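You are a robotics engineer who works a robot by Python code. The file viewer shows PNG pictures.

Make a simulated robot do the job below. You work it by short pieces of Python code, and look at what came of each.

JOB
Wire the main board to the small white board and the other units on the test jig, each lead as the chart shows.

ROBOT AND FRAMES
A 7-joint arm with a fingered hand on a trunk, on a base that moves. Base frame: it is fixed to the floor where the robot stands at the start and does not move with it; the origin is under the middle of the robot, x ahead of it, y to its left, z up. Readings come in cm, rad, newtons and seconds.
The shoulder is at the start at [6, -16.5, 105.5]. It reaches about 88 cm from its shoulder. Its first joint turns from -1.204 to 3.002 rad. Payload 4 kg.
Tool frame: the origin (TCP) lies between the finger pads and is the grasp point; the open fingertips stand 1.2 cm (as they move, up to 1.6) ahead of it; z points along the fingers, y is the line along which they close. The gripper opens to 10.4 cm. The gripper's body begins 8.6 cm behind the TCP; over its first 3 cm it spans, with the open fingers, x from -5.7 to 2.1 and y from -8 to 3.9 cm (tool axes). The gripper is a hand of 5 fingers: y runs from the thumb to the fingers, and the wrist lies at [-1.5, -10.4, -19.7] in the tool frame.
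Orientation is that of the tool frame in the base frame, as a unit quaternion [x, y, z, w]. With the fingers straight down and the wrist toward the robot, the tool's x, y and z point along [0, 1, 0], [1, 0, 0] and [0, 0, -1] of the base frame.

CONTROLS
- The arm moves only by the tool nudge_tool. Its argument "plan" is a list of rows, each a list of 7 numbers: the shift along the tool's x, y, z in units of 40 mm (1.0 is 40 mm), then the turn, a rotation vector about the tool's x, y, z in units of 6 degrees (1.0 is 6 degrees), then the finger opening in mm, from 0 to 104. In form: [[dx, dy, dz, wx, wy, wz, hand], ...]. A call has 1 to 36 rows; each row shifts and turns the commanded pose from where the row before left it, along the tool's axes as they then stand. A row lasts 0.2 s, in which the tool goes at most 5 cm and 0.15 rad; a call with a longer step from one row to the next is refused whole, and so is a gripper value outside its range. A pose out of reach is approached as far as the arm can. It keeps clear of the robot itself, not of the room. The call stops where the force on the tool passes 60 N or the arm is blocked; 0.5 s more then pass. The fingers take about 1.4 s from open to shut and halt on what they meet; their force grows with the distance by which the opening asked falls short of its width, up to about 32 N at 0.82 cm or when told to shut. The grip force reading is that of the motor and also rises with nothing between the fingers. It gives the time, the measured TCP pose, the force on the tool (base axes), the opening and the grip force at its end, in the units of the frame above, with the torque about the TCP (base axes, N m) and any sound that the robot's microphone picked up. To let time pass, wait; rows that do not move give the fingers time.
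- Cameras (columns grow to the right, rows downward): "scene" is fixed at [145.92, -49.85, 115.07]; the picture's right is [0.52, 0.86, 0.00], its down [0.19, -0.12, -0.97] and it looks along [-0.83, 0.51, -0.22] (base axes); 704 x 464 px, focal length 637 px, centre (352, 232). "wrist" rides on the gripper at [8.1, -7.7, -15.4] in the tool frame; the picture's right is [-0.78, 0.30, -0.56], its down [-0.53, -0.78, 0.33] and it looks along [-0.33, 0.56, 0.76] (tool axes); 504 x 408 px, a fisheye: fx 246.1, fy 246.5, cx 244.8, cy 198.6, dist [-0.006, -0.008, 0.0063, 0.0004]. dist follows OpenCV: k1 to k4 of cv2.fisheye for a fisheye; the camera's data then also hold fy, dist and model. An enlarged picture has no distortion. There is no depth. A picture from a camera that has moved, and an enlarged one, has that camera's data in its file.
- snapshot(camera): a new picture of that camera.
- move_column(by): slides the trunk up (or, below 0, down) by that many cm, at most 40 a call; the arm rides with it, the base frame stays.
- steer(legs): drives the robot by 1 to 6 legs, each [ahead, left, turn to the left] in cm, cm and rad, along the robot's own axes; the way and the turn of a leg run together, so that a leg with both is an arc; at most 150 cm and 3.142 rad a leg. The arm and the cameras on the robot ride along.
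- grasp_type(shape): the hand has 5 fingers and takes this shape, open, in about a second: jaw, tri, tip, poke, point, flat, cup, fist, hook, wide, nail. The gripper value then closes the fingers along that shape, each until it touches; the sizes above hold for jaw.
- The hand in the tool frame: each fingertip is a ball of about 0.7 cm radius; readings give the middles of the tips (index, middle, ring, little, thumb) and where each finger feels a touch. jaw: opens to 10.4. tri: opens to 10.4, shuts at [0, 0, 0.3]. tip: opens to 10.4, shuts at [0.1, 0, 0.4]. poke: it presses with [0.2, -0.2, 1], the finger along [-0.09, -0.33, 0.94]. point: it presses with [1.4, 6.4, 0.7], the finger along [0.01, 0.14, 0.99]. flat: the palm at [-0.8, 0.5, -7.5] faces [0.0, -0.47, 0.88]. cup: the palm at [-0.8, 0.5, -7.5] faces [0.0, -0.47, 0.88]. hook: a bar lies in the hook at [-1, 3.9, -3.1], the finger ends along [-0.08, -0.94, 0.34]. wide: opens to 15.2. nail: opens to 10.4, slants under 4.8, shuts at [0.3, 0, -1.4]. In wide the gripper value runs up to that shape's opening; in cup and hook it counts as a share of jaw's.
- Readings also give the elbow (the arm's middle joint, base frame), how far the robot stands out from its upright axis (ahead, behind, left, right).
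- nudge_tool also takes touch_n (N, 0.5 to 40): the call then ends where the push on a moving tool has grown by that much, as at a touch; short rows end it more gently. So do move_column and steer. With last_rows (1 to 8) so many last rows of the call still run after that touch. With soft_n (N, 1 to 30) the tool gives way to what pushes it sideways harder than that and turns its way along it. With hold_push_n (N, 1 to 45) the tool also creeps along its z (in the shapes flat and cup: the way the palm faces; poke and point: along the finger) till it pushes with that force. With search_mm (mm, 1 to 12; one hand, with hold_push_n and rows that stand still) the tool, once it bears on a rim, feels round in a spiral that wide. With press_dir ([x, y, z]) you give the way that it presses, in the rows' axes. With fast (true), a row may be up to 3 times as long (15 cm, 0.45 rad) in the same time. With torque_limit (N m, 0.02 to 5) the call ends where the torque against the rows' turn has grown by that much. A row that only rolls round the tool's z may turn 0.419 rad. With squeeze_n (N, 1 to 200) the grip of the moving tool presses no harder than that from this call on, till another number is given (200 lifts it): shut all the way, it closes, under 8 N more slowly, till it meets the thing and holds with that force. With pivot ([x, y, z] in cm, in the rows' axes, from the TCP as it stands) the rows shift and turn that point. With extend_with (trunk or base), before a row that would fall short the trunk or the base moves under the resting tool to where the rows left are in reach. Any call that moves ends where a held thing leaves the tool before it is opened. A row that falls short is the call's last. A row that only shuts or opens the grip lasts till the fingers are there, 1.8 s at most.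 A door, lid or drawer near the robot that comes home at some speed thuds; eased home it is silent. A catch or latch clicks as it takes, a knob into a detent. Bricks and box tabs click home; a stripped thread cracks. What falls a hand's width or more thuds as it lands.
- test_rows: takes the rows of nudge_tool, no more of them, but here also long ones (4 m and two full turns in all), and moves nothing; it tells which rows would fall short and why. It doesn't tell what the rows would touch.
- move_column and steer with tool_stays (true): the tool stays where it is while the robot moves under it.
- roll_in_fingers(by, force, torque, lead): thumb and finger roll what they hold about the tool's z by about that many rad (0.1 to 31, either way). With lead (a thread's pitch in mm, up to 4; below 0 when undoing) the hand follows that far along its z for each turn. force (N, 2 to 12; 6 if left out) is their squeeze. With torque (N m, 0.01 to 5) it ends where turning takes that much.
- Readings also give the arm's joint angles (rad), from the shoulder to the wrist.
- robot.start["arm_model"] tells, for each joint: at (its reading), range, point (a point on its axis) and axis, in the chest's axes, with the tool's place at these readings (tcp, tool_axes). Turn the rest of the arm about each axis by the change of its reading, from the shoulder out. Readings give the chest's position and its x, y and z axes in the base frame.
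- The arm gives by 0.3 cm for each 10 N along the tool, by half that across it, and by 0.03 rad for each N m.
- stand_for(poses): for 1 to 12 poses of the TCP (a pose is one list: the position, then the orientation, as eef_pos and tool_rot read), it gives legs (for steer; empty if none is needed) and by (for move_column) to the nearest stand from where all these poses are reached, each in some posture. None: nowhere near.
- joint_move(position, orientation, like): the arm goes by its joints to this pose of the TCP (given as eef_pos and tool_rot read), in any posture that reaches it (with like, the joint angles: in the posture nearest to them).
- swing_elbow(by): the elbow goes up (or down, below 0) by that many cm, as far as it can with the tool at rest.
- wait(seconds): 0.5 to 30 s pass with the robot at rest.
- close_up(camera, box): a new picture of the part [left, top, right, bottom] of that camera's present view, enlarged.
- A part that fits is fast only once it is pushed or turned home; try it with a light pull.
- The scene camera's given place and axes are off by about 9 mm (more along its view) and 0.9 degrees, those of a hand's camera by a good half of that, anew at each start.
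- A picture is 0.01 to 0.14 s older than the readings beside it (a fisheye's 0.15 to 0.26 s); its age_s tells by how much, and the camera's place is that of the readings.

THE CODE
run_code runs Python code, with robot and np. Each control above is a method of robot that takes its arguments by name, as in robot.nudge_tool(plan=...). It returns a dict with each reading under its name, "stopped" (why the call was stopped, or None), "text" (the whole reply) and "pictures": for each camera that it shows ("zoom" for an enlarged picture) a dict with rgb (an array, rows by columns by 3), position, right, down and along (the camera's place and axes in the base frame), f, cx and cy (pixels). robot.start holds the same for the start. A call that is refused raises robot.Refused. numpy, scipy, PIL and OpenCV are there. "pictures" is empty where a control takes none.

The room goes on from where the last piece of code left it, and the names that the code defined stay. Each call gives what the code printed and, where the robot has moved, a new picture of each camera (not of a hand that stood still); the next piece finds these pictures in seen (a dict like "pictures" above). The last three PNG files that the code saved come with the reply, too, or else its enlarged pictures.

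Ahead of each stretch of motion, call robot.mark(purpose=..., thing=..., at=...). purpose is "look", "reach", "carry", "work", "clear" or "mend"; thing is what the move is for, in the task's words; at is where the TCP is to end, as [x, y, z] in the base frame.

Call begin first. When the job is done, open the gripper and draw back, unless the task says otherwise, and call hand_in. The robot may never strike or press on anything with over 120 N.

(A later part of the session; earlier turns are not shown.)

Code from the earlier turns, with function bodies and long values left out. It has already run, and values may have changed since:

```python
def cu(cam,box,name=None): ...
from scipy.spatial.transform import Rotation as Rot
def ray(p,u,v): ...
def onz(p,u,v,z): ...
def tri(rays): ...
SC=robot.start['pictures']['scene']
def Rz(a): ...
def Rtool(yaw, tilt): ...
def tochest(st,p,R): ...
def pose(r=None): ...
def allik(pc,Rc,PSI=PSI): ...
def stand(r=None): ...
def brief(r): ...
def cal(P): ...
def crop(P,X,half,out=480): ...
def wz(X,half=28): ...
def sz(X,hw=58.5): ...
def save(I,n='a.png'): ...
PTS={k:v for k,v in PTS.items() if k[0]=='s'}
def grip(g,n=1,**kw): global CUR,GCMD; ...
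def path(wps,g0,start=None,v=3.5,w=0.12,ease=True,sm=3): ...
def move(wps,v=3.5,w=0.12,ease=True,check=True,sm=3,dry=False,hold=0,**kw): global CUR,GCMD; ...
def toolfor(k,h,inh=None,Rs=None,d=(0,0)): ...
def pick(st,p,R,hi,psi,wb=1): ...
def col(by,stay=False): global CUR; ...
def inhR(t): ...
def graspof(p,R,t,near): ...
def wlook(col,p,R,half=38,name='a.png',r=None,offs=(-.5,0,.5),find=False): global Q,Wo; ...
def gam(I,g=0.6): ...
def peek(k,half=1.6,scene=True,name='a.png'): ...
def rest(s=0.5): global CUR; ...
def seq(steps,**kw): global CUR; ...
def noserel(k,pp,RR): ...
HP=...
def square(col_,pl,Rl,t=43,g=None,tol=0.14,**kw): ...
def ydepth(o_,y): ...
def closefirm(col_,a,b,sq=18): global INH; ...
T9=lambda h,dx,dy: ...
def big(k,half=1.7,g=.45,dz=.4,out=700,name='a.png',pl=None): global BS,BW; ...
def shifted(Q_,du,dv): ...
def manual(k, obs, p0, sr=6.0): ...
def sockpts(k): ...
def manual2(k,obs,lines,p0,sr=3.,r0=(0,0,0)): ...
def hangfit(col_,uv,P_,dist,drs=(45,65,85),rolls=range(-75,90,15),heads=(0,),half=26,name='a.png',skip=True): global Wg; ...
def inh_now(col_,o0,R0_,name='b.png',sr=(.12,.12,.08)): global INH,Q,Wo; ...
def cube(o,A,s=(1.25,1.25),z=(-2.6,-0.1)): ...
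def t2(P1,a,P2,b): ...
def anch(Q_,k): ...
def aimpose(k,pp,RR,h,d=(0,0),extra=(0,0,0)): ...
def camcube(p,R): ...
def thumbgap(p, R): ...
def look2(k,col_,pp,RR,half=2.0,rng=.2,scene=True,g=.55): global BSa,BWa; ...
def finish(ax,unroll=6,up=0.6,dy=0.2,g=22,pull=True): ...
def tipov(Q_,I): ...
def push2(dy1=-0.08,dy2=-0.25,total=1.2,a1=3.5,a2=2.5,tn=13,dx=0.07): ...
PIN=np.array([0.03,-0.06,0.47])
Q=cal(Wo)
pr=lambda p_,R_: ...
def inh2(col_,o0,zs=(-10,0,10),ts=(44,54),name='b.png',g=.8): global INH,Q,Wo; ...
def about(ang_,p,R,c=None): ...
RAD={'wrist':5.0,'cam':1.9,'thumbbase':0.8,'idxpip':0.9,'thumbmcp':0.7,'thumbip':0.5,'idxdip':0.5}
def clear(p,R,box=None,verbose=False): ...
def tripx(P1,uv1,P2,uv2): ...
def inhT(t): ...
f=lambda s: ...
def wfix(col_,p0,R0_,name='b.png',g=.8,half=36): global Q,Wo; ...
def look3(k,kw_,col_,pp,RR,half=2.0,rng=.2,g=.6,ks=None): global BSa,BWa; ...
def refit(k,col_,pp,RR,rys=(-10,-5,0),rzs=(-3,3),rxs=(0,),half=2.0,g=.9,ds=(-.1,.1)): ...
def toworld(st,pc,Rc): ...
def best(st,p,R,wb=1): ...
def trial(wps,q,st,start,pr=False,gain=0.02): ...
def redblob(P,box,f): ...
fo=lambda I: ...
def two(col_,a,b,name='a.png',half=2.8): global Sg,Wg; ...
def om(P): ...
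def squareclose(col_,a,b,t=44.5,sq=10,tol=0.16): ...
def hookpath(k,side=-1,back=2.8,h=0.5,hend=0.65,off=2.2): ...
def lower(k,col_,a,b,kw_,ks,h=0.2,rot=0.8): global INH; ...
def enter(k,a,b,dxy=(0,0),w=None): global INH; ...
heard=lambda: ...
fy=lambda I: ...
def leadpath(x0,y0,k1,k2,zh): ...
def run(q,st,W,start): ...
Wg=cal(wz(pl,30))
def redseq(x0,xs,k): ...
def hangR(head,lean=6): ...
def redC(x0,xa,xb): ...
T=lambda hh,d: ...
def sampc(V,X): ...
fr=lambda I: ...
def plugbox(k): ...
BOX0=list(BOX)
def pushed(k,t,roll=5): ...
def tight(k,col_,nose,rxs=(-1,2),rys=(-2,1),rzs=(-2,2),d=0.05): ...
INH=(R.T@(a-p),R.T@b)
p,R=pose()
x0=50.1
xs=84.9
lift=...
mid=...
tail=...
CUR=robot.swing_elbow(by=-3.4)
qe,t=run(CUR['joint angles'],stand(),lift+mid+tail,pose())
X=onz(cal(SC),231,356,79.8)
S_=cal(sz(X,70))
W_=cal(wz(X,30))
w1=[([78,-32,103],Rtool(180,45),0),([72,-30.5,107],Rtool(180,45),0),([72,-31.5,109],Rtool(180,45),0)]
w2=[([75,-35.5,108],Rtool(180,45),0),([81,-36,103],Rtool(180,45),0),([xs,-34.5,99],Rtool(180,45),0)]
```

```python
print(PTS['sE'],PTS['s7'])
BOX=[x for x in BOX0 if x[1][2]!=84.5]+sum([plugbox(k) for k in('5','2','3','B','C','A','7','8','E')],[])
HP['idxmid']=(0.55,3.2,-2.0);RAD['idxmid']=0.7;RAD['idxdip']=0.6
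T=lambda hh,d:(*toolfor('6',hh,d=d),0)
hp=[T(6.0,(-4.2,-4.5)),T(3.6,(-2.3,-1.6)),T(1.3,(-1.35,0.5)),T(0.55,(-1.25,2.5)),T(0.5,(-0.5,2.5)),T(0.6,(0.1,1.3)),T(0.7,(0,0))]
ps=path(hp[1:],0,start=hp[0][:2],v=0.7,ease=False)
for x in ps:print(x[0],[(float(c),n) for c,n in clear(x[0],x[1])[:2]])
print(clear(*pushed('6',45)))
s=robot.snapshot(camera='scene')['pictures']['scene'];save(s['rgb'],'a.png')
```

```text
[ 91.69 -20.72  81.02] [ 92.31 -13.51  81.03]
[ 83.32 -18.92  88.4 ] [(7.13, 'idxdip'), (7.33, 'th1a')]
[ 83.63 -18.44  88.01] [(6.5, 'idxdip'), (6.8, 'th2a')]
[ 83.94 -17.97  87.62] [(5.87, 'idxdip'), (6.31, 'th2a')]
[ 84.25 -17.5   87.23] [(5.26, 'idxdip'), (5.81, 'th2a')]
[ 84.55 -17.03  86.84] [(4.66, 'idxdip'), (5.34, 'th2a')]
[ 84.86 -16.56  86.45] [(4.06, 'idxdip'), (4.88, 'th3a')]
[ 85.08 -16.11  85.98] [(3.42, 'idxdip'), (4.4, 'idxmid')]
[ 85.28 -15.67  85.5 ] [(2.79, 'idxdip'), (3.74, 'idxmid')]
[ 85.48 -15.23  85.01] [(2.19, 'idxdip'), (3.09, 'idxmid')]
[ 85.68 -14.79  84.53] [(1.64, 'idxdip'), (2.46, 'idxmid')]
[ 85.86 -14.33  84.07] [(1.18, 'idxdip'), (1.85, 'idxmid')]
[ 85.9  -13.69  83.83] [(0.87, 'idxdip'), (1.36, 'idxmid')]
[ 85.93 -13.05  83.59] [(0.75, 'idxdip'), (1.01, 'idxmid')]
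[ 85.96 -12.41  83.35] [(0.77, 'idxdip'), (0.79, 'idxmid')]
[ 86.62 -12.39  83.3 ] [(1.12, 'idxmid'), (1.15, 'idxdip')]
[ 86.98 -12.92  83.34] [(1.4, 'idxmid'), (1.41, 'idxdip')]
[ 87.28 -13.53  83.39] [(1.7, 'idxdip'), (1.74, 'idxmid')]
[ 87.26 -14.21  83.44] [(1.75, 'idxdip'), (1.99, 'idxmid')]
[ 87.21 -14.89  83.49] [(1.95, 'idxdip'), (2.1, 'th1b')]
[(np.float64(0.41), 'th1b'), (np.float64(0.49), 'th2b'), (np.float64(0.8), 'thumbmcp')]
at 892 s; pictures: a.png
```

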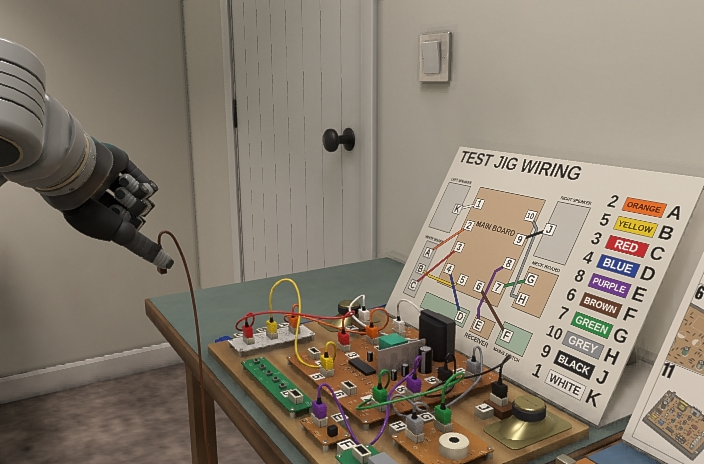

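```python
robot.mark(purpose='carry',thing='brown lead to socket 6',at=[87.2,-14.9,83.4])
move([([83.0,-29,95],Rtool(180,45),0),([82.8,-23,91],hp[0][1],0),hp[0],hp[1]],v=2.0,sm=3)
move(hp[2:],v=0.9,w=0.04,sm=2,hold=3,check=False,touch_n=3)
p,R=pose();pp,RR=p+R@INH[0],R@INH[1];print(noserel('6',pp,RR))
a,b=look3('6','6','brown',pp,RR,ks='6',half=2.2)
```

```text
t 895.7 pos [85.18, -16.39, 86.35] rot [-0.654, 0.656, 0.278, 0.252] F [0.2, -0.5, -0.7] T [0.02, 0.01, 0.0] gap 1.11 grip 9.7 stopped None
    ['touch: [[0.13, 0.75, 0.36], -, -, -, [0.03, -0.75, 0.32]]', "joints allow a turn about the tool's z of: [1.92, -2.793]"]
t 899.8 pos [87.24, -15.06, 83.57] rot [-0.654, 0.657, 0.279, 0.25] F [0.0, -0.6, 0.3] T [0.02, -0.04, 0.0] gap 1.11 grip 10.5 stopped None
    ['mean force: [-0.17, 0.07, 0.23]', 'touch: [[0.09, 0.78, 0.4], -, -, -, [-0.03, -0.81, 0.28]]', "joints allow a turn about the tool's z of: [2.094, -2.793]"]
[ 0.03 -0.18  0.78]
  wrist anchor [-0.07 -0.08] [10 10  0 10 10 10 10]
  scene anchor [-0. -0.] [10 10  0 10 10  9 10]
best inliers 91
nose [ 0.01 -0.14  0.69] [ 2.5  1.7 -0.3]
at 900 s; pictures: scene, wrist, a.png
```

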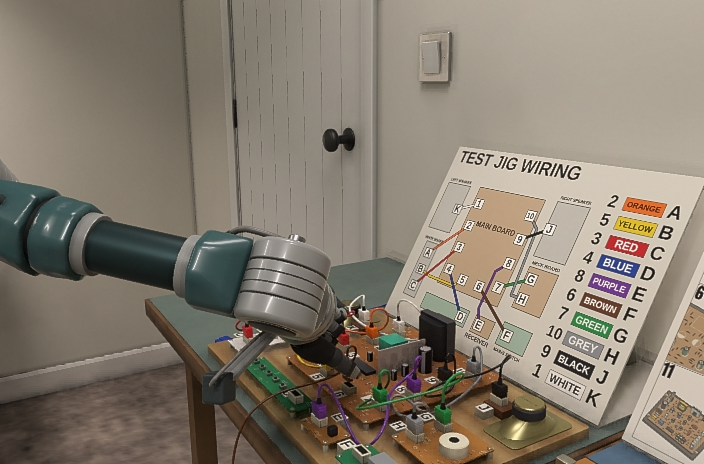

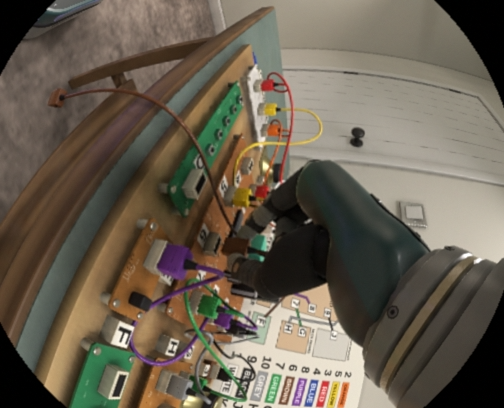

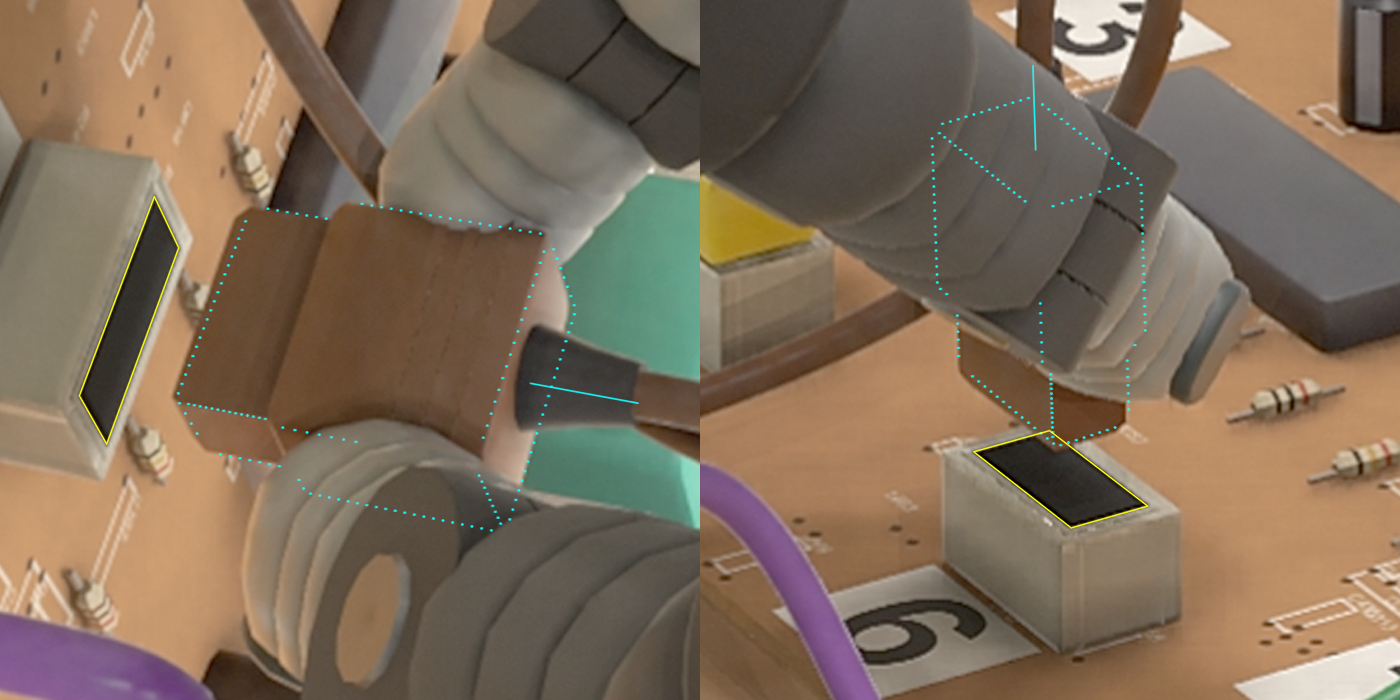

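```python
robot.mark(purpose='work',thing='brown plug into socket 6',at=[87.2,-14.9,82.2])
a,b=lower('6','brown',a-[0,0,0.04],b,'6','6',h=0.27,rot=0.6)
```

```text
t 901.2 pos [87.17, -14.85, 83.12] rot [-0.657, 0.661, 0.272, 0.24] F [0.4, -0.9, 0.3] T [0.0, 0.02, -0.01] gap 1.11 grip 10.6 stopped None
    ['mean force: [-0.05, -0.05, 0.29]', 'touch: [[0.08, 0.79, 0.39], -, -, -, [0.0, -0.86, 0.3]]', "joints allow a turn about the tool's z of: [2.094, -2.793]"]
expected [-0.07  0.02  0.19]
  wrist anchor [ 0.16 -0.04] [10 10  0 10 10 10 10]
  scene anchor [-0.  0.] [10 10  0 10 10  5  7]
best inliers 92
nose [-0.02  0.04  0.26] [-4.1 -0.7 -2.9]
at 901 s; pictures: scene, wrist, a.png
```

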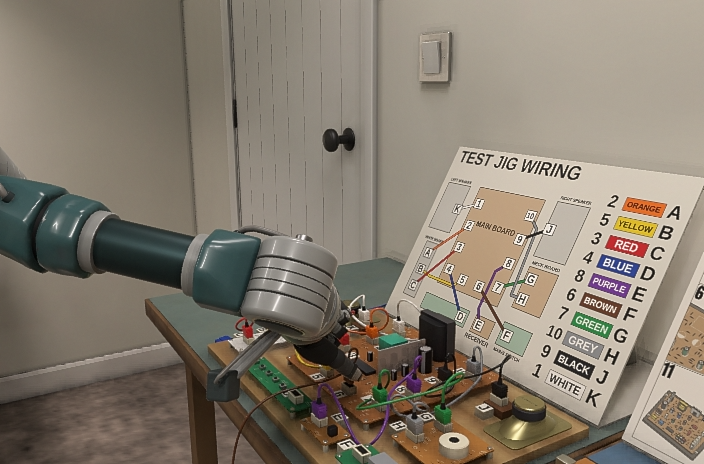

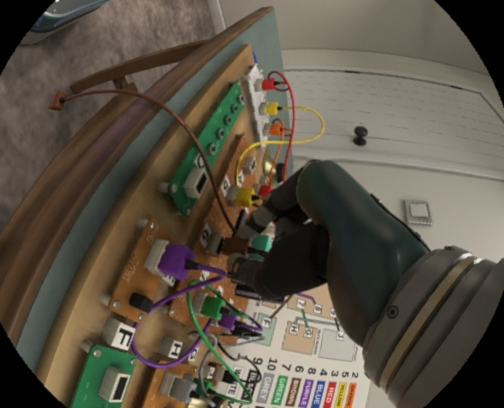

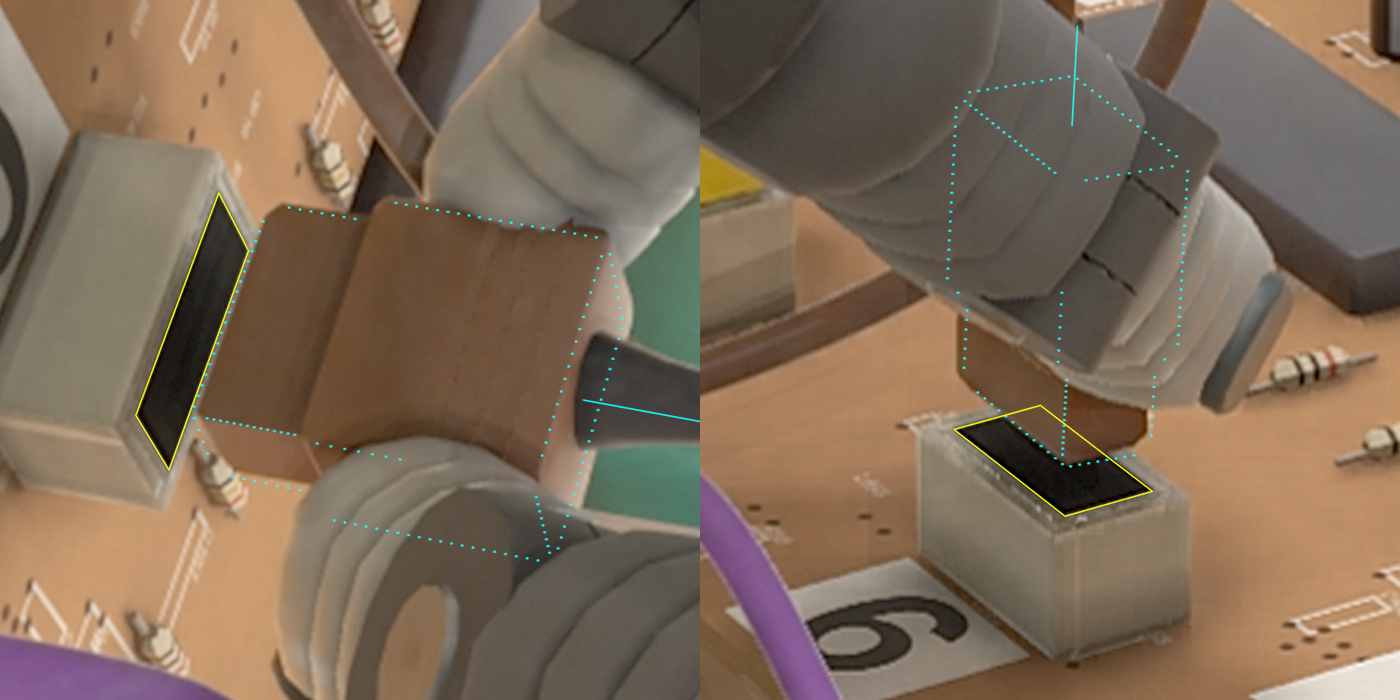

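```python
p,R=pose();INH=(R.T@(a-p),R.T@b)
seq([([0.02,-0.04,-0.14],np.array([1.5,0.7,1.3]),2),([0,0,-0.6],None,6),([0,0,0],None,2)],touch_n=3.5)
if CUR['stopped']:rest()
p,R=pose();pp,RR=p+R@INH[0],R@INH[1];print(noserel('6',pp,RR),CUR['fingertips'][0],CUR['fingertips'][4],clear(p,R))
peek('6',half=1.8)
```

```text
t 903.3 pos [87.19, -14.92, 82.64] rot [0.662, -0.649, -0.286, -0.241] F [0.4, 0.1, 1.7] T [0.0, -0.01, 0.04] gap 1.11 grip 11.1 stopped stopped in row 8: the force on the tool changed by as much as was asked; the commanded pose now lies on the row's line, as far along as the tool got
    ['touch: [[0.06, 0.92, 0.39], -, -, -, [0.0, -0.72, 0.22]]', "joints allow a turn about the tool's z of: [2.094, -2.793]", "stopped in row 8: the force on the tool changed by as much as was asked; the commanded pose now lies on the row's line, as far along as the tool got"]
t 903.8 pos [87.2, -14.93, 82.65] rot [0.662, -0.649, -0.286, -0.241] F [-0.7, -0.3, 2.4] T [0.0, 0.02, 0.01] gap 1.03 grip 10.0 stopped None
    ['mean force: [-0.32, 0.43, 2.78]', 'touch: [[0.0, 0.9, 0.36], -, -, -, [-0.07, -0.75, 0.32]]']
[-0.02  0.01 -0.2 ] [0.13, 1.17, 0.39] [-0.11, -1.4, 0.32] [(np.float64(1.36), 'th1b'), (np.float64(1.41), 'th2b'), (np.float64(1.6), 'thumbmcp')]
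at 904 s; pictures: scene, wrist, a.png
```

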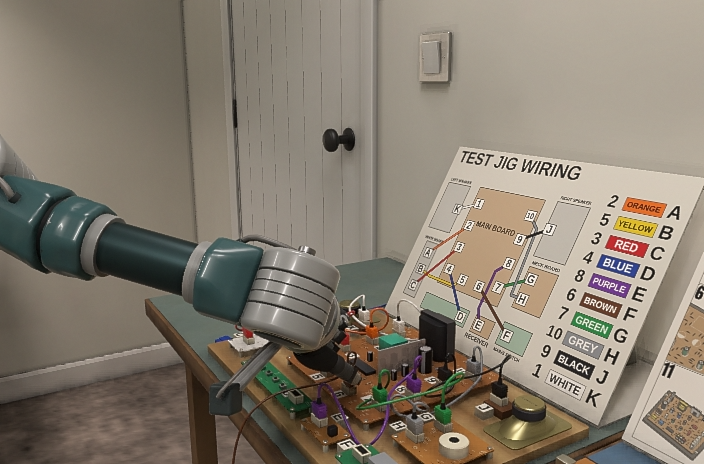

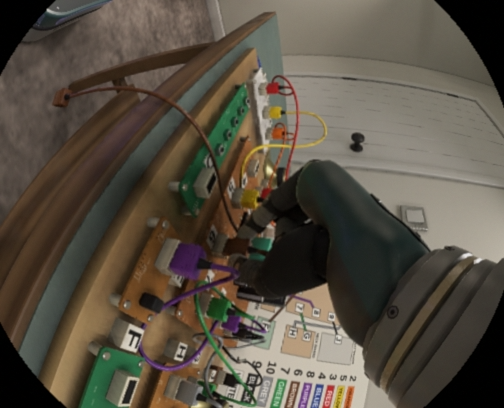

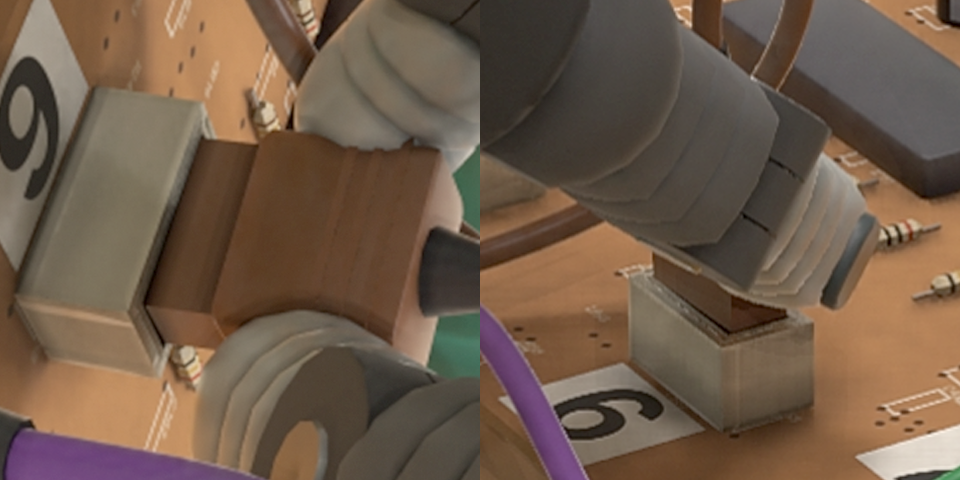

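```python
grip(0,squeeze_n=12)
ax=push2(dy1=-0.07,dy2=-0.2,total=1.15,a1=4,a2=2,dx=0.07)
print(heard())
peek('6',half=1.8)
```

```text
t 904.5 pos [87.21, -14.92, 82.66] rot [0.662, -0.649, -0.286, -0.241] F [0.5, 0.5, 2.0] T [0.01, -0.01, -0.04] gap 1.13 grip 12.6 stopped None
    ['mean force: [-0.06, 0.6, 2.6]', 'touch: [[0.11, 0.69, 0.38], -, -, -, [0.0, -0.88, 0.23]]', "joints allow a turn about the tool's z of: [2.094, -2.793]"]
t 907.0 pos [87.26, -15.05, 81.96] rot [-0.632, 0.677, 0.308, 0.22] F [-0.9, 1.2, 7.9] T [0.04, 0.04, -0.03] gap 1.16 grip 12.2 stopped None
    ['mean force: [-1.44, 0.84, 8.36]', 'touch: [[0.01, 0.92, 0.4], -, -, -, [-0.16, -0.7, 0.3]]', "joints allow a turn about the tool's z of: [2.094, -2.793]", 'heard: snap']
tips [0.04 1.33 0.43] [-0.32 -1.15  0.27]
['heard: snap']
at 907 s; pictures: scene, wrist, a.png
```

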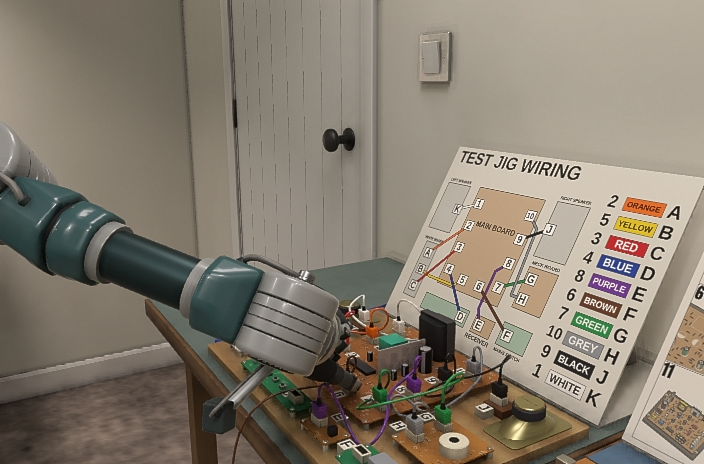

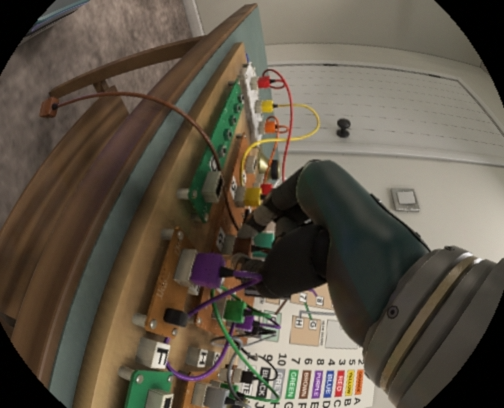

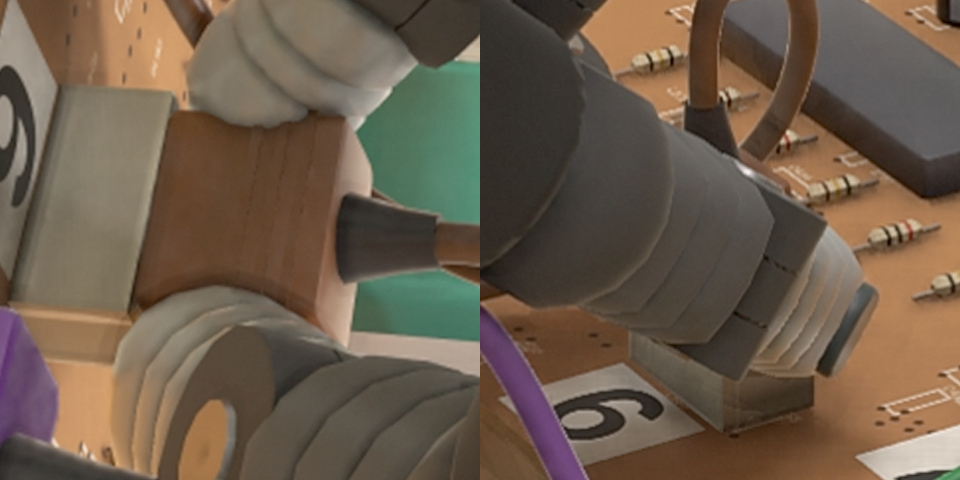

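```python
finish(ax,unroll=5,up=0.6,dy=0.15,g=20)
W_=robot.snapshot(camera='wrist')['pictures']['wrist']
Z=cu('wrist',[30,70,90,130]);save(Z['rgb'],'b.png')
o,d=ray(cal(W_),59,98);dist=(65.6-o[2])/d[2];print(o+d*dist)
a,b=hangfit('brown',(59,98),W_,dist,drs=(82,90),rolls=range(-90,90,15),half=22)
print(b.T.round(2),'x heading',np.degrees(np.arctan2(b[1,0],b[0,0])));W1=Wg
c=PTS['sF']+[1,0,0];save(np.hstack([gam(crop(cal(wz(c,50)),c,4,600)['rgb'],.7),gam(crop(cal(sz(c)),c,4,600)['rgb'],.7)]),'c.png')
```

```text
t 909.1 pos [87.17, -15.0, 82.2] rot [0.656, -0.655, -0.289, -0.238] F [2.0, 1.5, -1.3] T [-0.02, -0.04, -0.04] gap 1.14 grip 12.0 stopped None
    ['mean force: [0.63, 1.04, -1.06]', 'touch: [[-0.05, 0.85, 0.43], -, -, -, [0.0, -0.78, 0.3]]', "joints allow a turn about the tool's z of: [2.094, -2.793]"]
t 910.0 pos [87.16, -14.96, 82.23] rot [0.656, -0.655, -0.289, -0.238] F [1.9, 0.4, -4.1] T [-0.02, -0.02, 0.0] gap 1.14 grip 12.7 stopped None
    ['mean force: [1.96, 1.03, -3.68]', 'touch: [[0.03, 0.82, 0.38], -, -, -, [-0.02, -0.8, 0.35]]', "joints allow a turn about the tool's z of: [2.094, -2.793]"]
pull [1.96, 1.03, -3.68]
t 911.7 pos [87.2, -14.86, 82.31] rot [0.656, -0.654, -0.29, -0.239] F [0.6, 0.2, 0.7] T [0.02, 0.01, 0.0] gap 2.12 grip 0.1 stopped None
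    ['mean force: [0.31, -0.15, -1.0]', "joints allow a turn about the tool's z of: [2.094, -2.793]"]
[ 82.93 -28.07  65.6 ]
best inliers 98
best inliers 93
[ 83.23 -28.04  66.2 ] droop 82.7 head 39.7 roll -6.5 nose dir [-0.05 -0.12 -0.99]
[[ 0.76  0.64 -0.11]
 [ 0.64 -0.76  0.06]
 [-0.05 -0.12 -0.99]] x heading 39.747542209856014
at 912 s; pictures: scene, wrist, b.png, a.png, c.png
```

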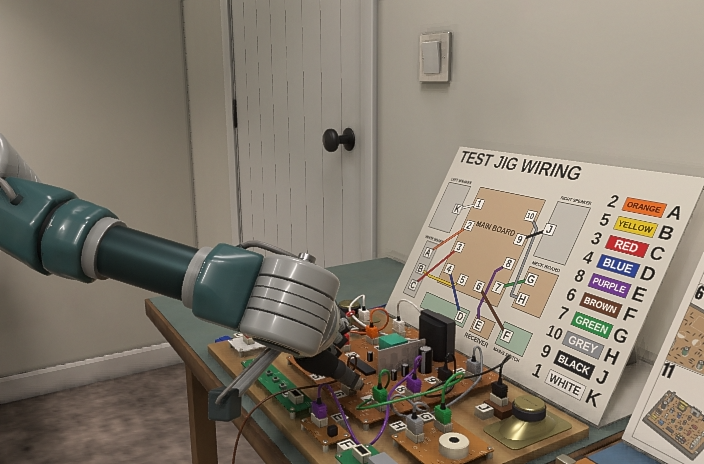

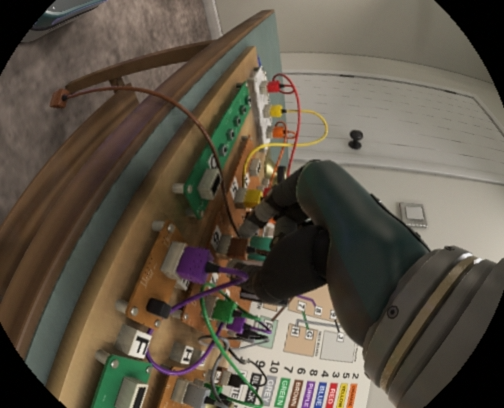

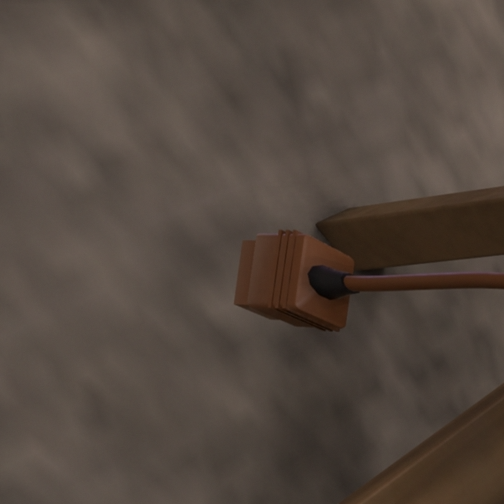

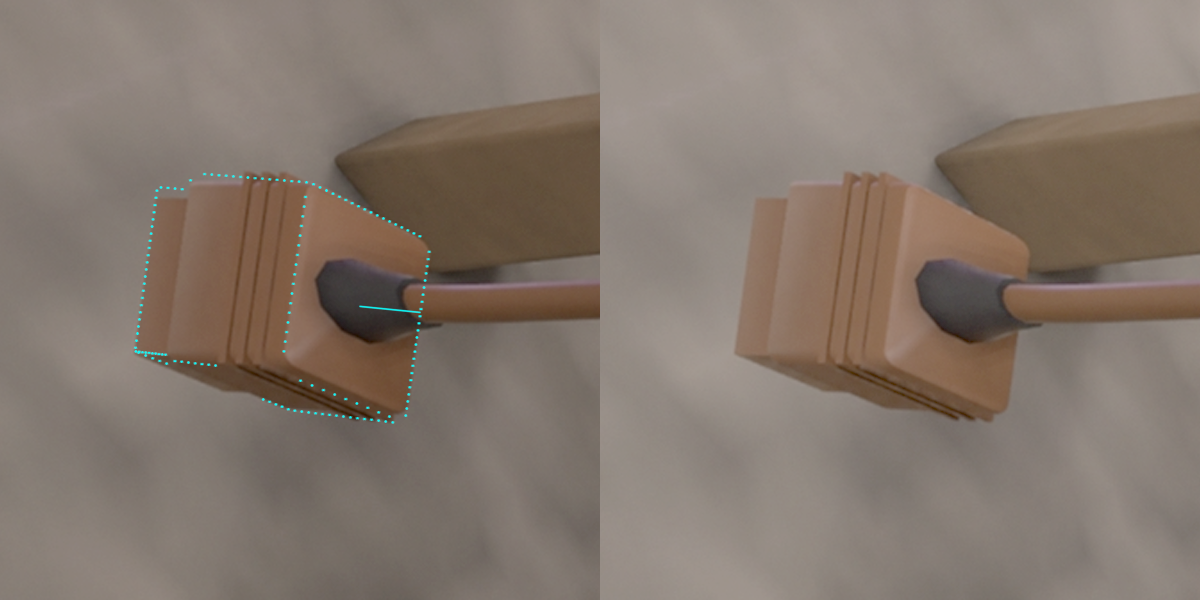

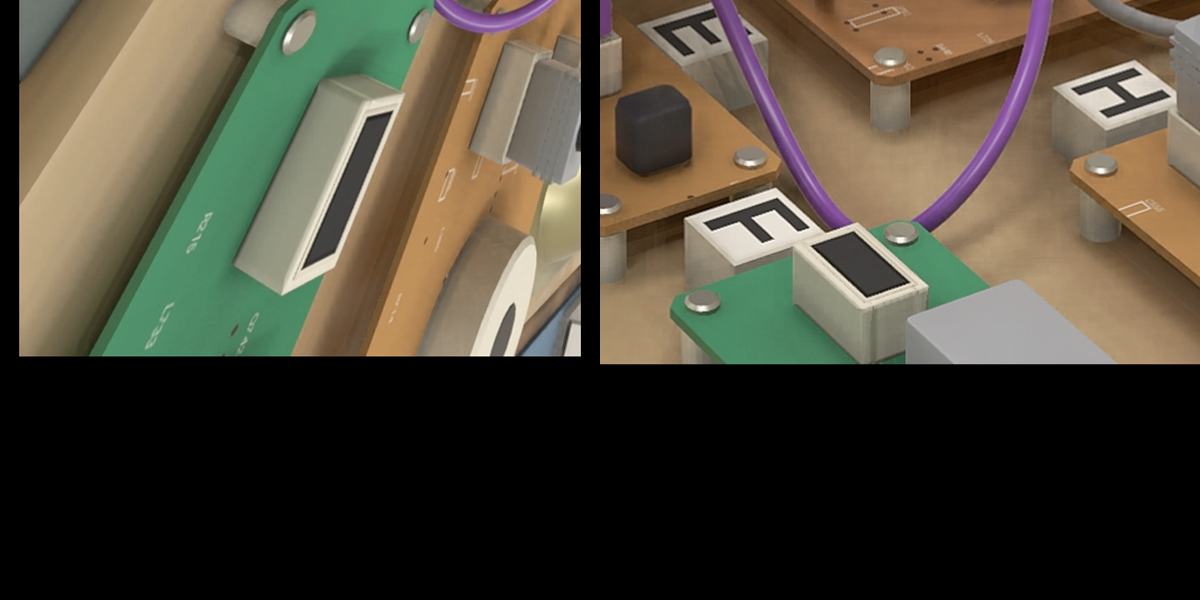

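```python
pl=np.array([82.85,-27.95,65.45]);Rl=b.copy();gp,gR,Rl=graspof(pl,Rl,48,Rtool(220,45))
for st in [(47,-62,90.2,120),(50,-62,90.2,120),(50,-62,90.2,124),(53,-62,90.2,124),(53,-63,90.2,127.7),(56,-63,90.2,127.7)]:
    f=lambda p_,R_:(lambda r:None if r is None else pick(st,p_,R_,False,45)[0][[3,5]].round(2))(allik(*tochest(st,p_,R_),PSI=np.radians([45.])))
    print(st,f(gp,gR),f(*toolfor('F',0,inh=(PIN,inhR(47)))),f(np.array([60,-20,79.2]),Rtool(180,-37)),f(np.array([81.5,-28.4,60.]),gR),f(*toolfor('4',0,inh=(PIN,inhR(50)))))
robot.mark(purpose='reach',thing='brown lead, second plug',at=[float(x) for x in gp])
p,R=pose()
move([(p-R[:,2]*2.5+[0,0,1.5],R,24),([87.3,-23,90],Rtool(184,48),28),([87.5,-34,87],Rtool(198,52),30)],v=2.6,sm=3,hold=1)
c=PTS['sF']+[2.5,0,0];WF=crop(cal(wz(c,45)),c,4.5,800);SF=crop(cal(sz(c)),c,4.5,800);save(np.hstack([gam(WF['rgb'],.7),gam(SF['rgb'],.7)]),'c.png')
```

```text
(47, -62, 90.2, 120) [0.95 1.86] [1.23 1.54] [1.24 1.86] [0.67 1.76] [1.83 1.08]
(50, -62, 90.2, 120) [1.07 1.82] [1.36 1.5 ] [1.26 1.82] [0.83 1.73] [1.89 1.03]
(50, -62, 90.2, 124) [0.87 1.77] [1.27 1.47] [1.14 1.77] [0.48 1.67] [1.79 0.98]
(53, -62, 90.2, 124) [0.99 1.73] [1.39 1.43] [1.15 1.73] [0.67 1.63] [1.85 0.92]
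(53, -63, 90.2, 127.7) [0.72 1.67] [1.26 1.39] [0.96 1.69] None [1.72 0.87]
(56, -63, 90.2, 127.7) [0.85 1.63] [1.38 1.35] [0.96 1.65] [0.35 1.53] [1.76 0.8 ]
t 915.0 pos [87.61, -34.2, 87.03] rot [0.727, -0.528, -0.357, -0.255] F [0.0, 0.3, 0.1] T [0.02, -0.01, 0.02] gap 3.08 grip 0.1 stopped None
    ["joints allow a turn about the tool's z of: [3.142, -5.411]"]
at 915 s; pictures: scene, wrist, c.png
```

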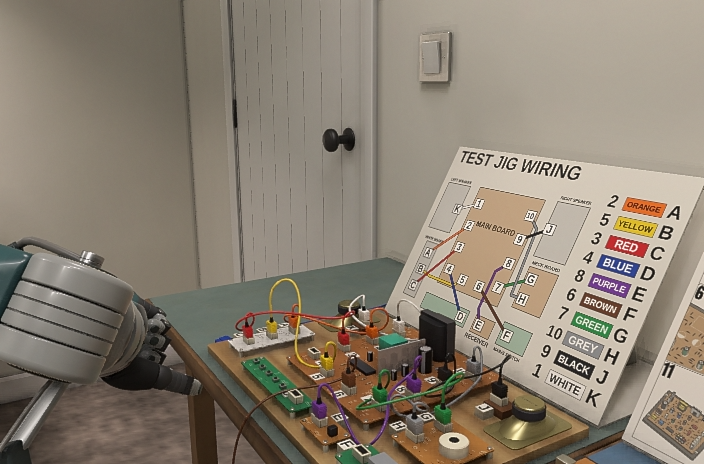

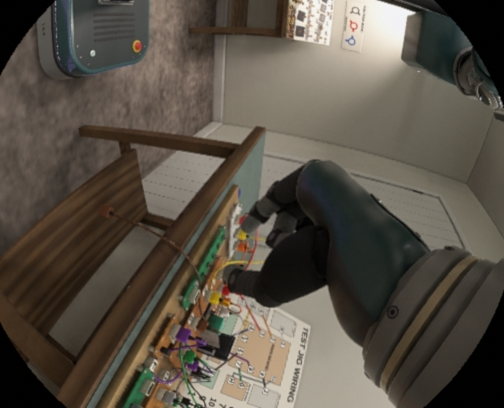

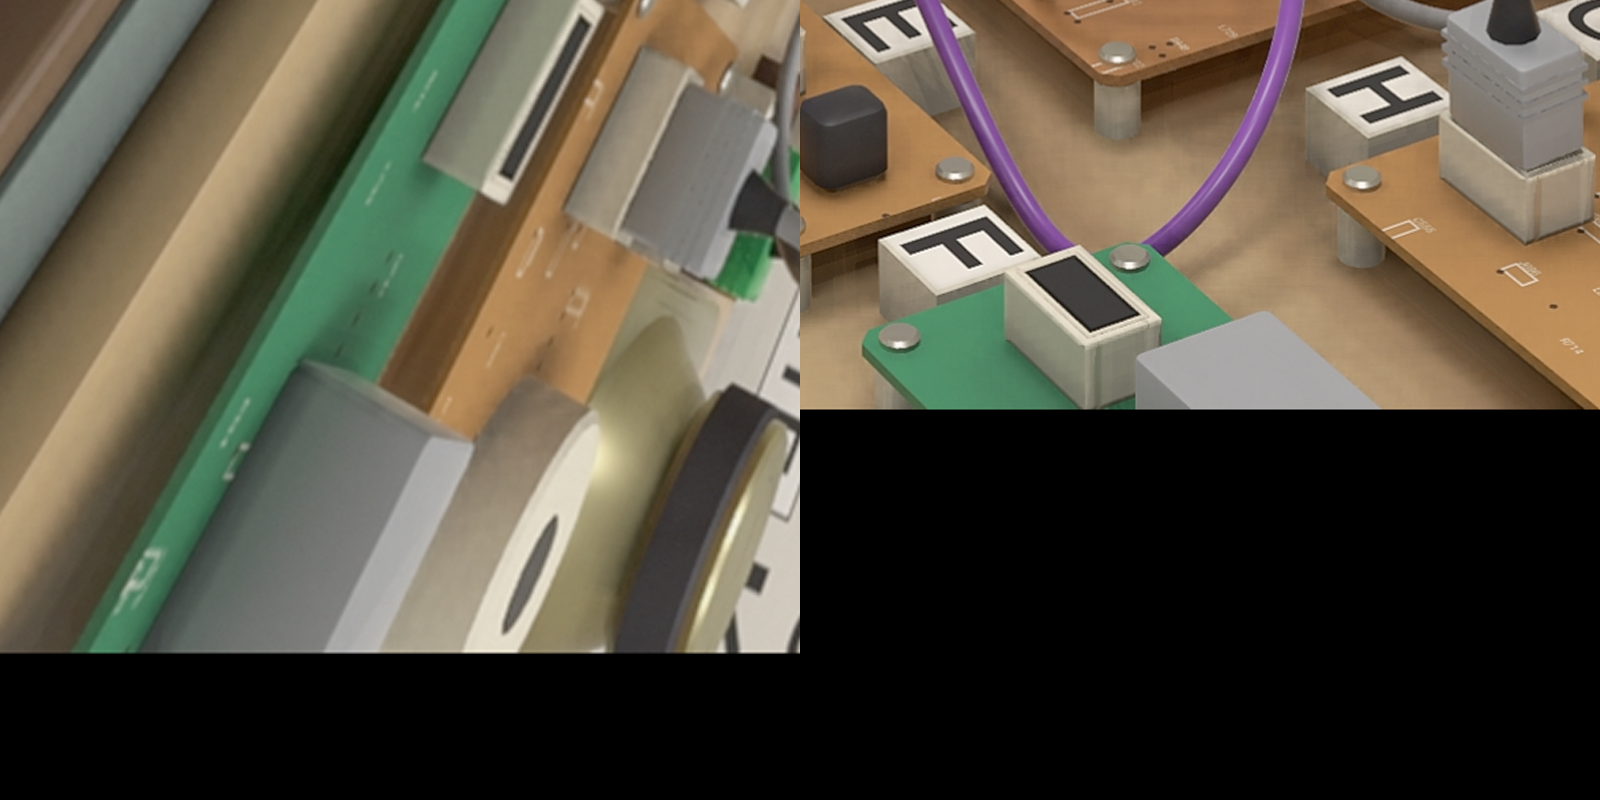

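```python
print('front-left top',tri([ray(WF,432,438),ray(SF,337,355)]))
print('back-left top',tri([ray(WF,474,445),ray(SF,468,311)]))
print('socket front-right top',tri([ray(WF,482,193),ray(SF,288,347)]),PTS['sF'])
CUR=robot.steer(legs=[[-0.3,-16.0,0.0]],tool_stays=True);brief(CUR);print(stand(),CUR['joint angles'])
col(-7)
W2=cal(wz(pl,30));a2,b2,o2,Ri2=wlook('brown',pl,Rl,offs=(-.6,0,.6),name='b.png')
```

```text
front-left top (array([102.07, -21.19,  81.86]), [np.float64(0.04057168483106445), np.float64(0.040571684831053396)])
back-left top (array([102.07, -19.44,  81.82]), [np.float64(0.045411105175050384), np.float64(0.04541110517506367)])
socket front-right top (array([100.46, -20.84,  80.97]), [np.float64(0.03438095683209707), np.float64(0.034380956832094245)]) [ 99.53 -20.33  81.03]
t 918.6 pos [87.45, -34.4, 87.07] rot [0.726, -0.527, -0.358, -0.258] F [0.8, -0.1, 0.1] T [-0.01, 0.01, 0.03] gap 3.08 grip 0.0 stopped None
(51.35, -62.12, np.float64(90.1604277633863), 127.46) [-0.681, 0.543, 0.714, 1.758, -1.279, 1.511, 0.375]
t 920.0 pos [87.37, -34.32, 80.02] rot [0.727, -0.527, -0.358, -0.257] F [0.8, -0.3, 0.3] T [0.02, 0.03, 0.04] gap 3.08 grip 0.0 stopped None
   q [-0.681, 0.545, 0.716, 1.758, -1.278, 1.511, 0.374] elbow [85.93, -72.8, 97.48] chest [50.99, -62.09, 120.5]
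best inliers 92
[ 82.96 -28.08  65.66] droop 83.0 head 34.9 roll -2.0 in tool [ 6.82  2.28 14.66] axes x [-0.15 -0.96  0.25] z [ 0.86 -0.    0.51]
at 920 s; pictures: scene, wrist, b.png
```

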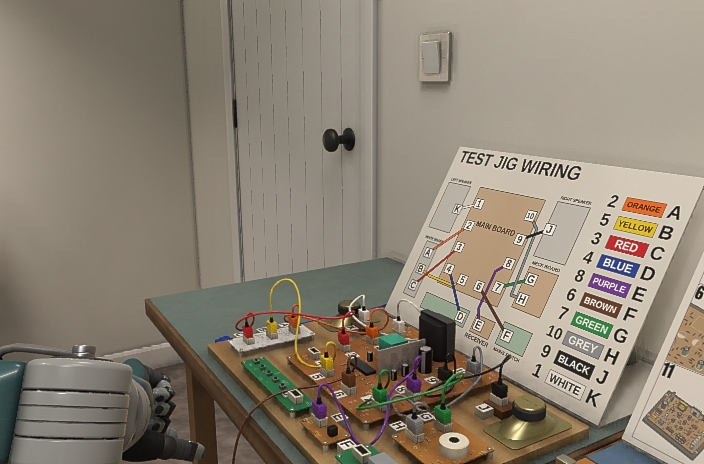

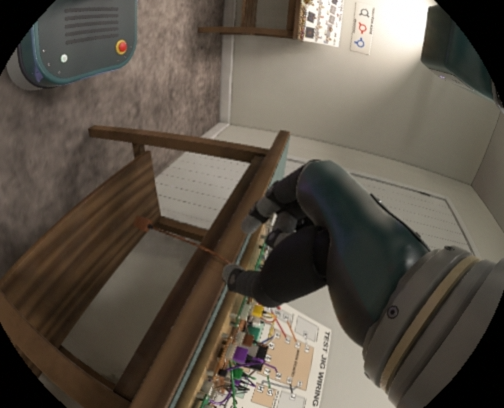

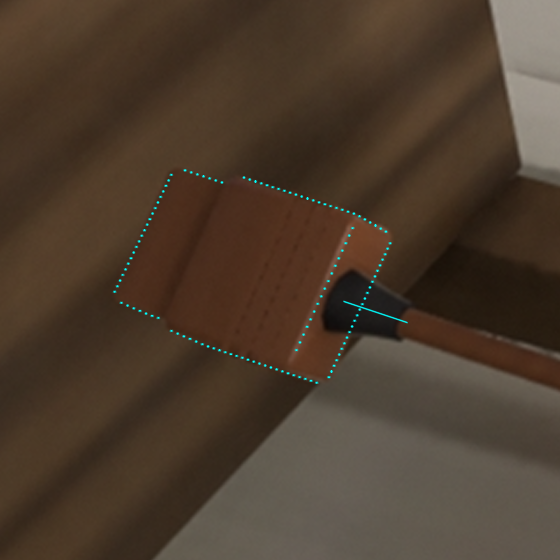

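```python
BOX=BOX+[((102.07,-21.2,80),(105,-19.44,81.85))]+plugbox('6')
def inhRoll(t,r):
    Ri=inhR(t)@Rot.from_rotvec([0,np.radians(r),0]).as_matrix()
    return Ri if Ri[1,2]*r>=0 else inhR(t)@Rot.from_rotvec([0,-np.radians(r),0]).as_matrix()
def hanggrasp(pl,Rl,t,r,up=0.0,deep=0.1):
    Ri=inhRoll(t,r);o=PIN+Ri[:,2]*up+Ri[:,1]*deep;c=[RR_@Ri.T for RR_ in(Rl,Rl@Rz(np.pi))];Rg=max(c,key=lambda x:np.trace(x@Rtool(220,45).T))
    return pl-Rg@o,Rg,o,Ri
pl=np.array([82.85,-28.0,65.5]);Rl=Rot.from_matrix(np.array([Rl,b2])).mean().as_matrix()
gp,gR,oT,RiT=hanggrasp(pl,Rl,48,5,up=0.25);print(gp,oT,clear(gp,gR))
wps=[(gp+[3.5,-5.2,6],gR,30),(gp-gR[:,2]*3.0,gR,30)]
trial(wps+[(gp,gR,30)],CUR['joint angles'],stand(),pose());print(min(clear(x[0],x[1])[0] for x in path(wps,20,v=1)))
if move(wps,v=2.0,sm=3,hold=3):
    print(CUR['joint angles']);a2,b2,o2,Ri2=wlook('brown',pl,Rl,offs=(-.5,0,.5),name='b.png')
```

```text
[ 82.92 -28.17  66.1 ] [ 0.28 -0.04  0.56] [(np.float64(1.05), 'neck'), (np.float64(2.24), 'wrist'), (np.float64(3.36), 'litlow')]
[-0.21  0.69  0.09  1.27 -1.46  1.5   0.15] margin 0.44 step 0.11 minq6 1.50
(np.float64(2.76), 'neck')
t 922.5 pos [84.15, -29.79, 68.21] rot [0.837, -0.409, -0.323, -0.166] F [-0.2, 0.3, 0.4] T [-0.01, -0.01, -0.01] gap 3.05 grip 0.1 stopped None
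    ['mean force: [0.23, -0.02, -0.2]', "joints allow a turn about the tool's z of: [5.934, -2.094]"]
[-0.29, 0.677, 0.227, 1.365, -1.501, 1.573, 0.192]
best inliers 118
[ 82.83 -28.01  65.61] droop 84.4 head 38.9 roll -3.5 in tool [ 0.06 -0.04  3.47] axes x [ 0.03 -1.    0.07] z [0.73 0.07 0.68]
at 923 s; pictures: scene, wrist, b.png
```

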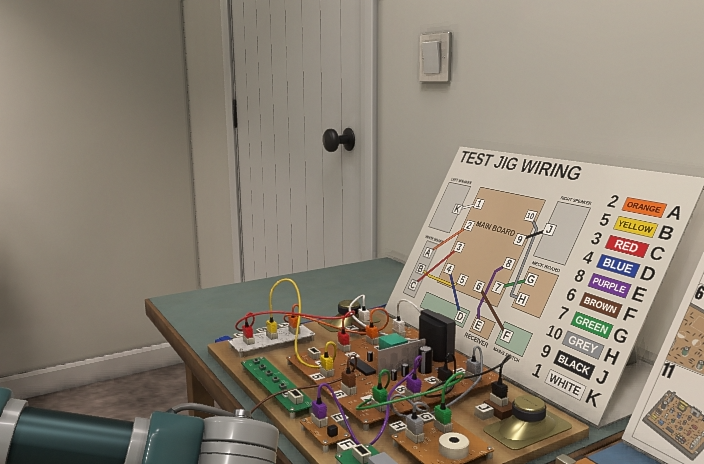

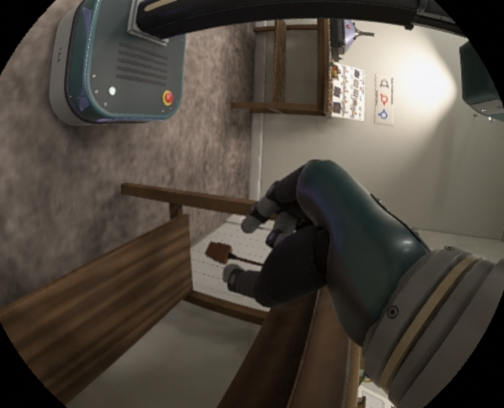

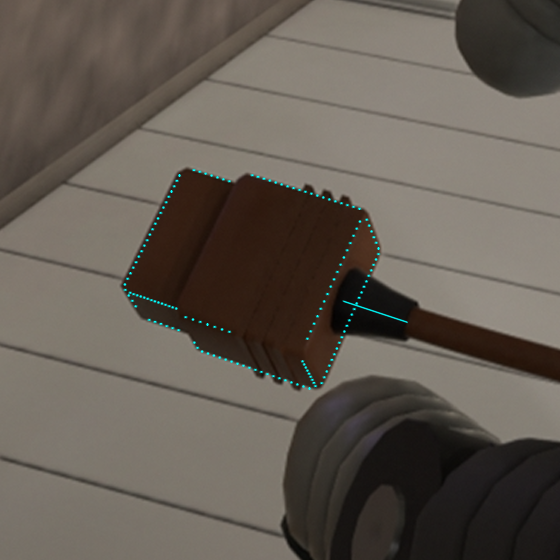

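```python
d=a2-Q['position'];d/=np.linalg.norm(d);pl=a2+d*0.25;Rl=b2.copy()
gp,gR,oT,RiT=hanggrasp(pl,Rl,48.5,5,up=0.25);print(gp,oT,clear(gp,gR))
move([(gp-gR[:,2]*1.2,gR,28),(gp,gR,25)],v=0.6,w=0.05,ease=False,hold=5,check=False,touch_n=3)
a2,b2,o2,Ri2=wlook('brown',pl,Rl,offs=(-.4,0,.4),name='a.png');print('err',Ri2.T@(o2-oT))
print(CUR['fingertips'][0],CUR['fingertips'][4])
```

```text
[ 82.71 -28.07  66.11] [ 0.28 -0.04  0.56] [(np.float64(0.92), 'neck'), (np.float64(2.05), 'wrist'), (np.float64(3.41), 'litlow')]
t 924.9 pos [82.7, -28.04, 66.24] rot [0.84, -0.393, -0.334, -0.17] F [-0.3, 0.0, 0.1] T [0.02, 0.0, 0.02] gap 2.55 grip 0.0 stopped None
    ['mean force: [0.02, 0.18, -0.18]', "joints allow a turn about the tool's z of: [2.967, -2.094]"]
best inliers 113
[ 82.92 -27.89  65.72] droop 83.7 head 39.5 roll -3.4 in tool [ 0.31 -0.12  0.48] axes x [ 0.06 -1.    0.06] z [0.76 0.08 0.65]
err [ 0.08  0.08 -0.04]
[0.05, 1.83, 0.44] [0.02, -2.0, 0.27]
at 925 s; pictures: scene, wrist, a.png
```

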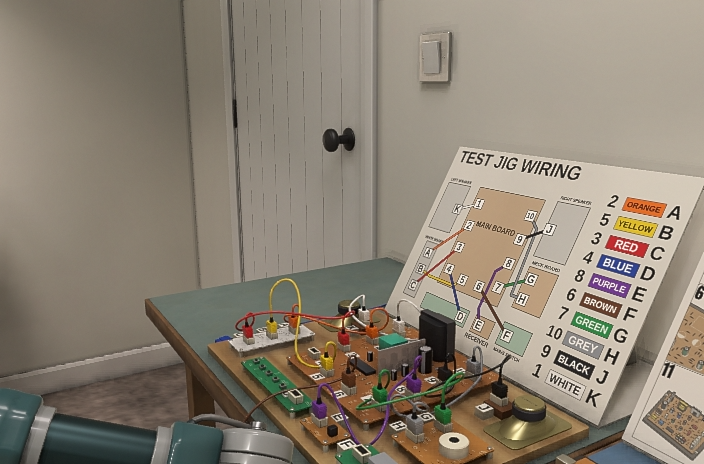

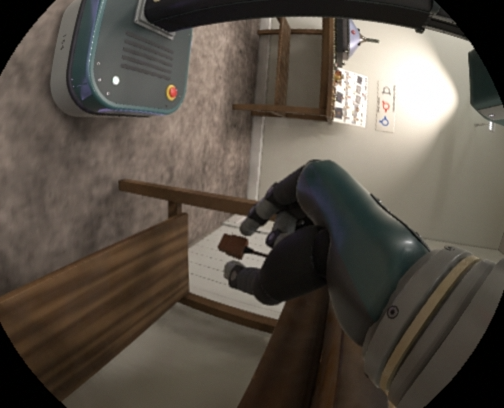

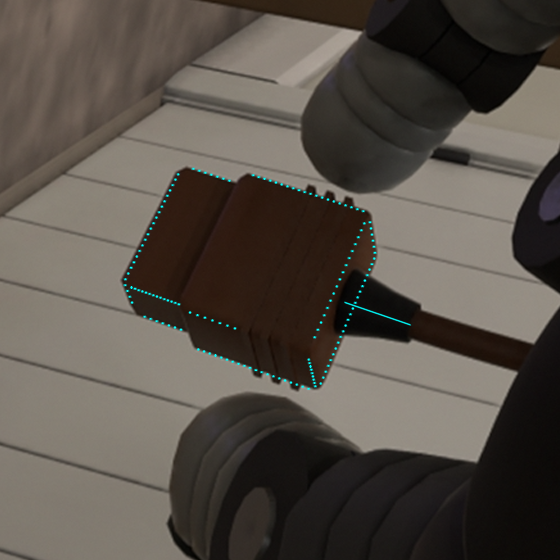

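```python
a,b=closefirm('brown',a2,b2,sq=10)
a,b=inh2('brown',np.array([INH[0][0],-0.1,INH[0][2]]),zs=(-4,2,8),ts=(46,51),g=.5)
t_=np.array(CUR['fingertips']);print('pinch in plug frame',INH[1].T@(t_[0]-INH[0]),INH[1].T@(t_[4]-INH[0]))
```

```text
t 926.0 pos [82.71, -28.03, 66.24] rot [0.84, -0.393, -0.334, -0.17] F [-0.1, -0.2, 0.0] T [0.04, 0.0, 0.02] gap 1.33 grip 7.2 stopped None
    ['mean force: [0.24, -0.02, -0.07]', 'touch: [[0.19, 0.72, 0.35], -, -, -, [-0.03, -0.81, 0.35]]', "joints allow a turn about the tool's z of: [2.967, -2.094]"]
t 927.1 pos [82.7, -28.03, 66.24] rot [0.84, -0.393, -0.334, -0.17] F [0.3, 0.3, 0.3] T [0.03, 0.0, -0.01] gap 1.08 grip 10.0 stopped None
    ['mean force: [0.03, 0.18, 0.39]', 'touch: [[0.1, 0.89, 0.34], -, -, -, [-0.02, -0.85, 0.27]]', "joints allow a turn about the tool's z of: [2.967, -2.094]"]
tips [0.07 1.21 0.35] [-0.03 -1.36  0.29]
best inliers 85
[ 82.91 -27.91  65.73] droop 84.5 head 40.1 roll 0.2 in tool [ 0.31 -0.09  0.46] axes x [ 0.   -1.    0.02] z [0.76 0.02 0.65]
best inliers 91
in hand [ 0.29 -0.07  0.5 ] axis [0.76 0.01 0.65] x [ 0.   -1.    0.02] tips [0.07 1.21 0.35] [-0.03 -1.36  0.29]
pinch in plug frame [-1.28 -0.05 -0.25] [ 1.29 -0.02 -0.4 ]
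at 927 s; pictures: scene, wrist, a.png, b.png
```

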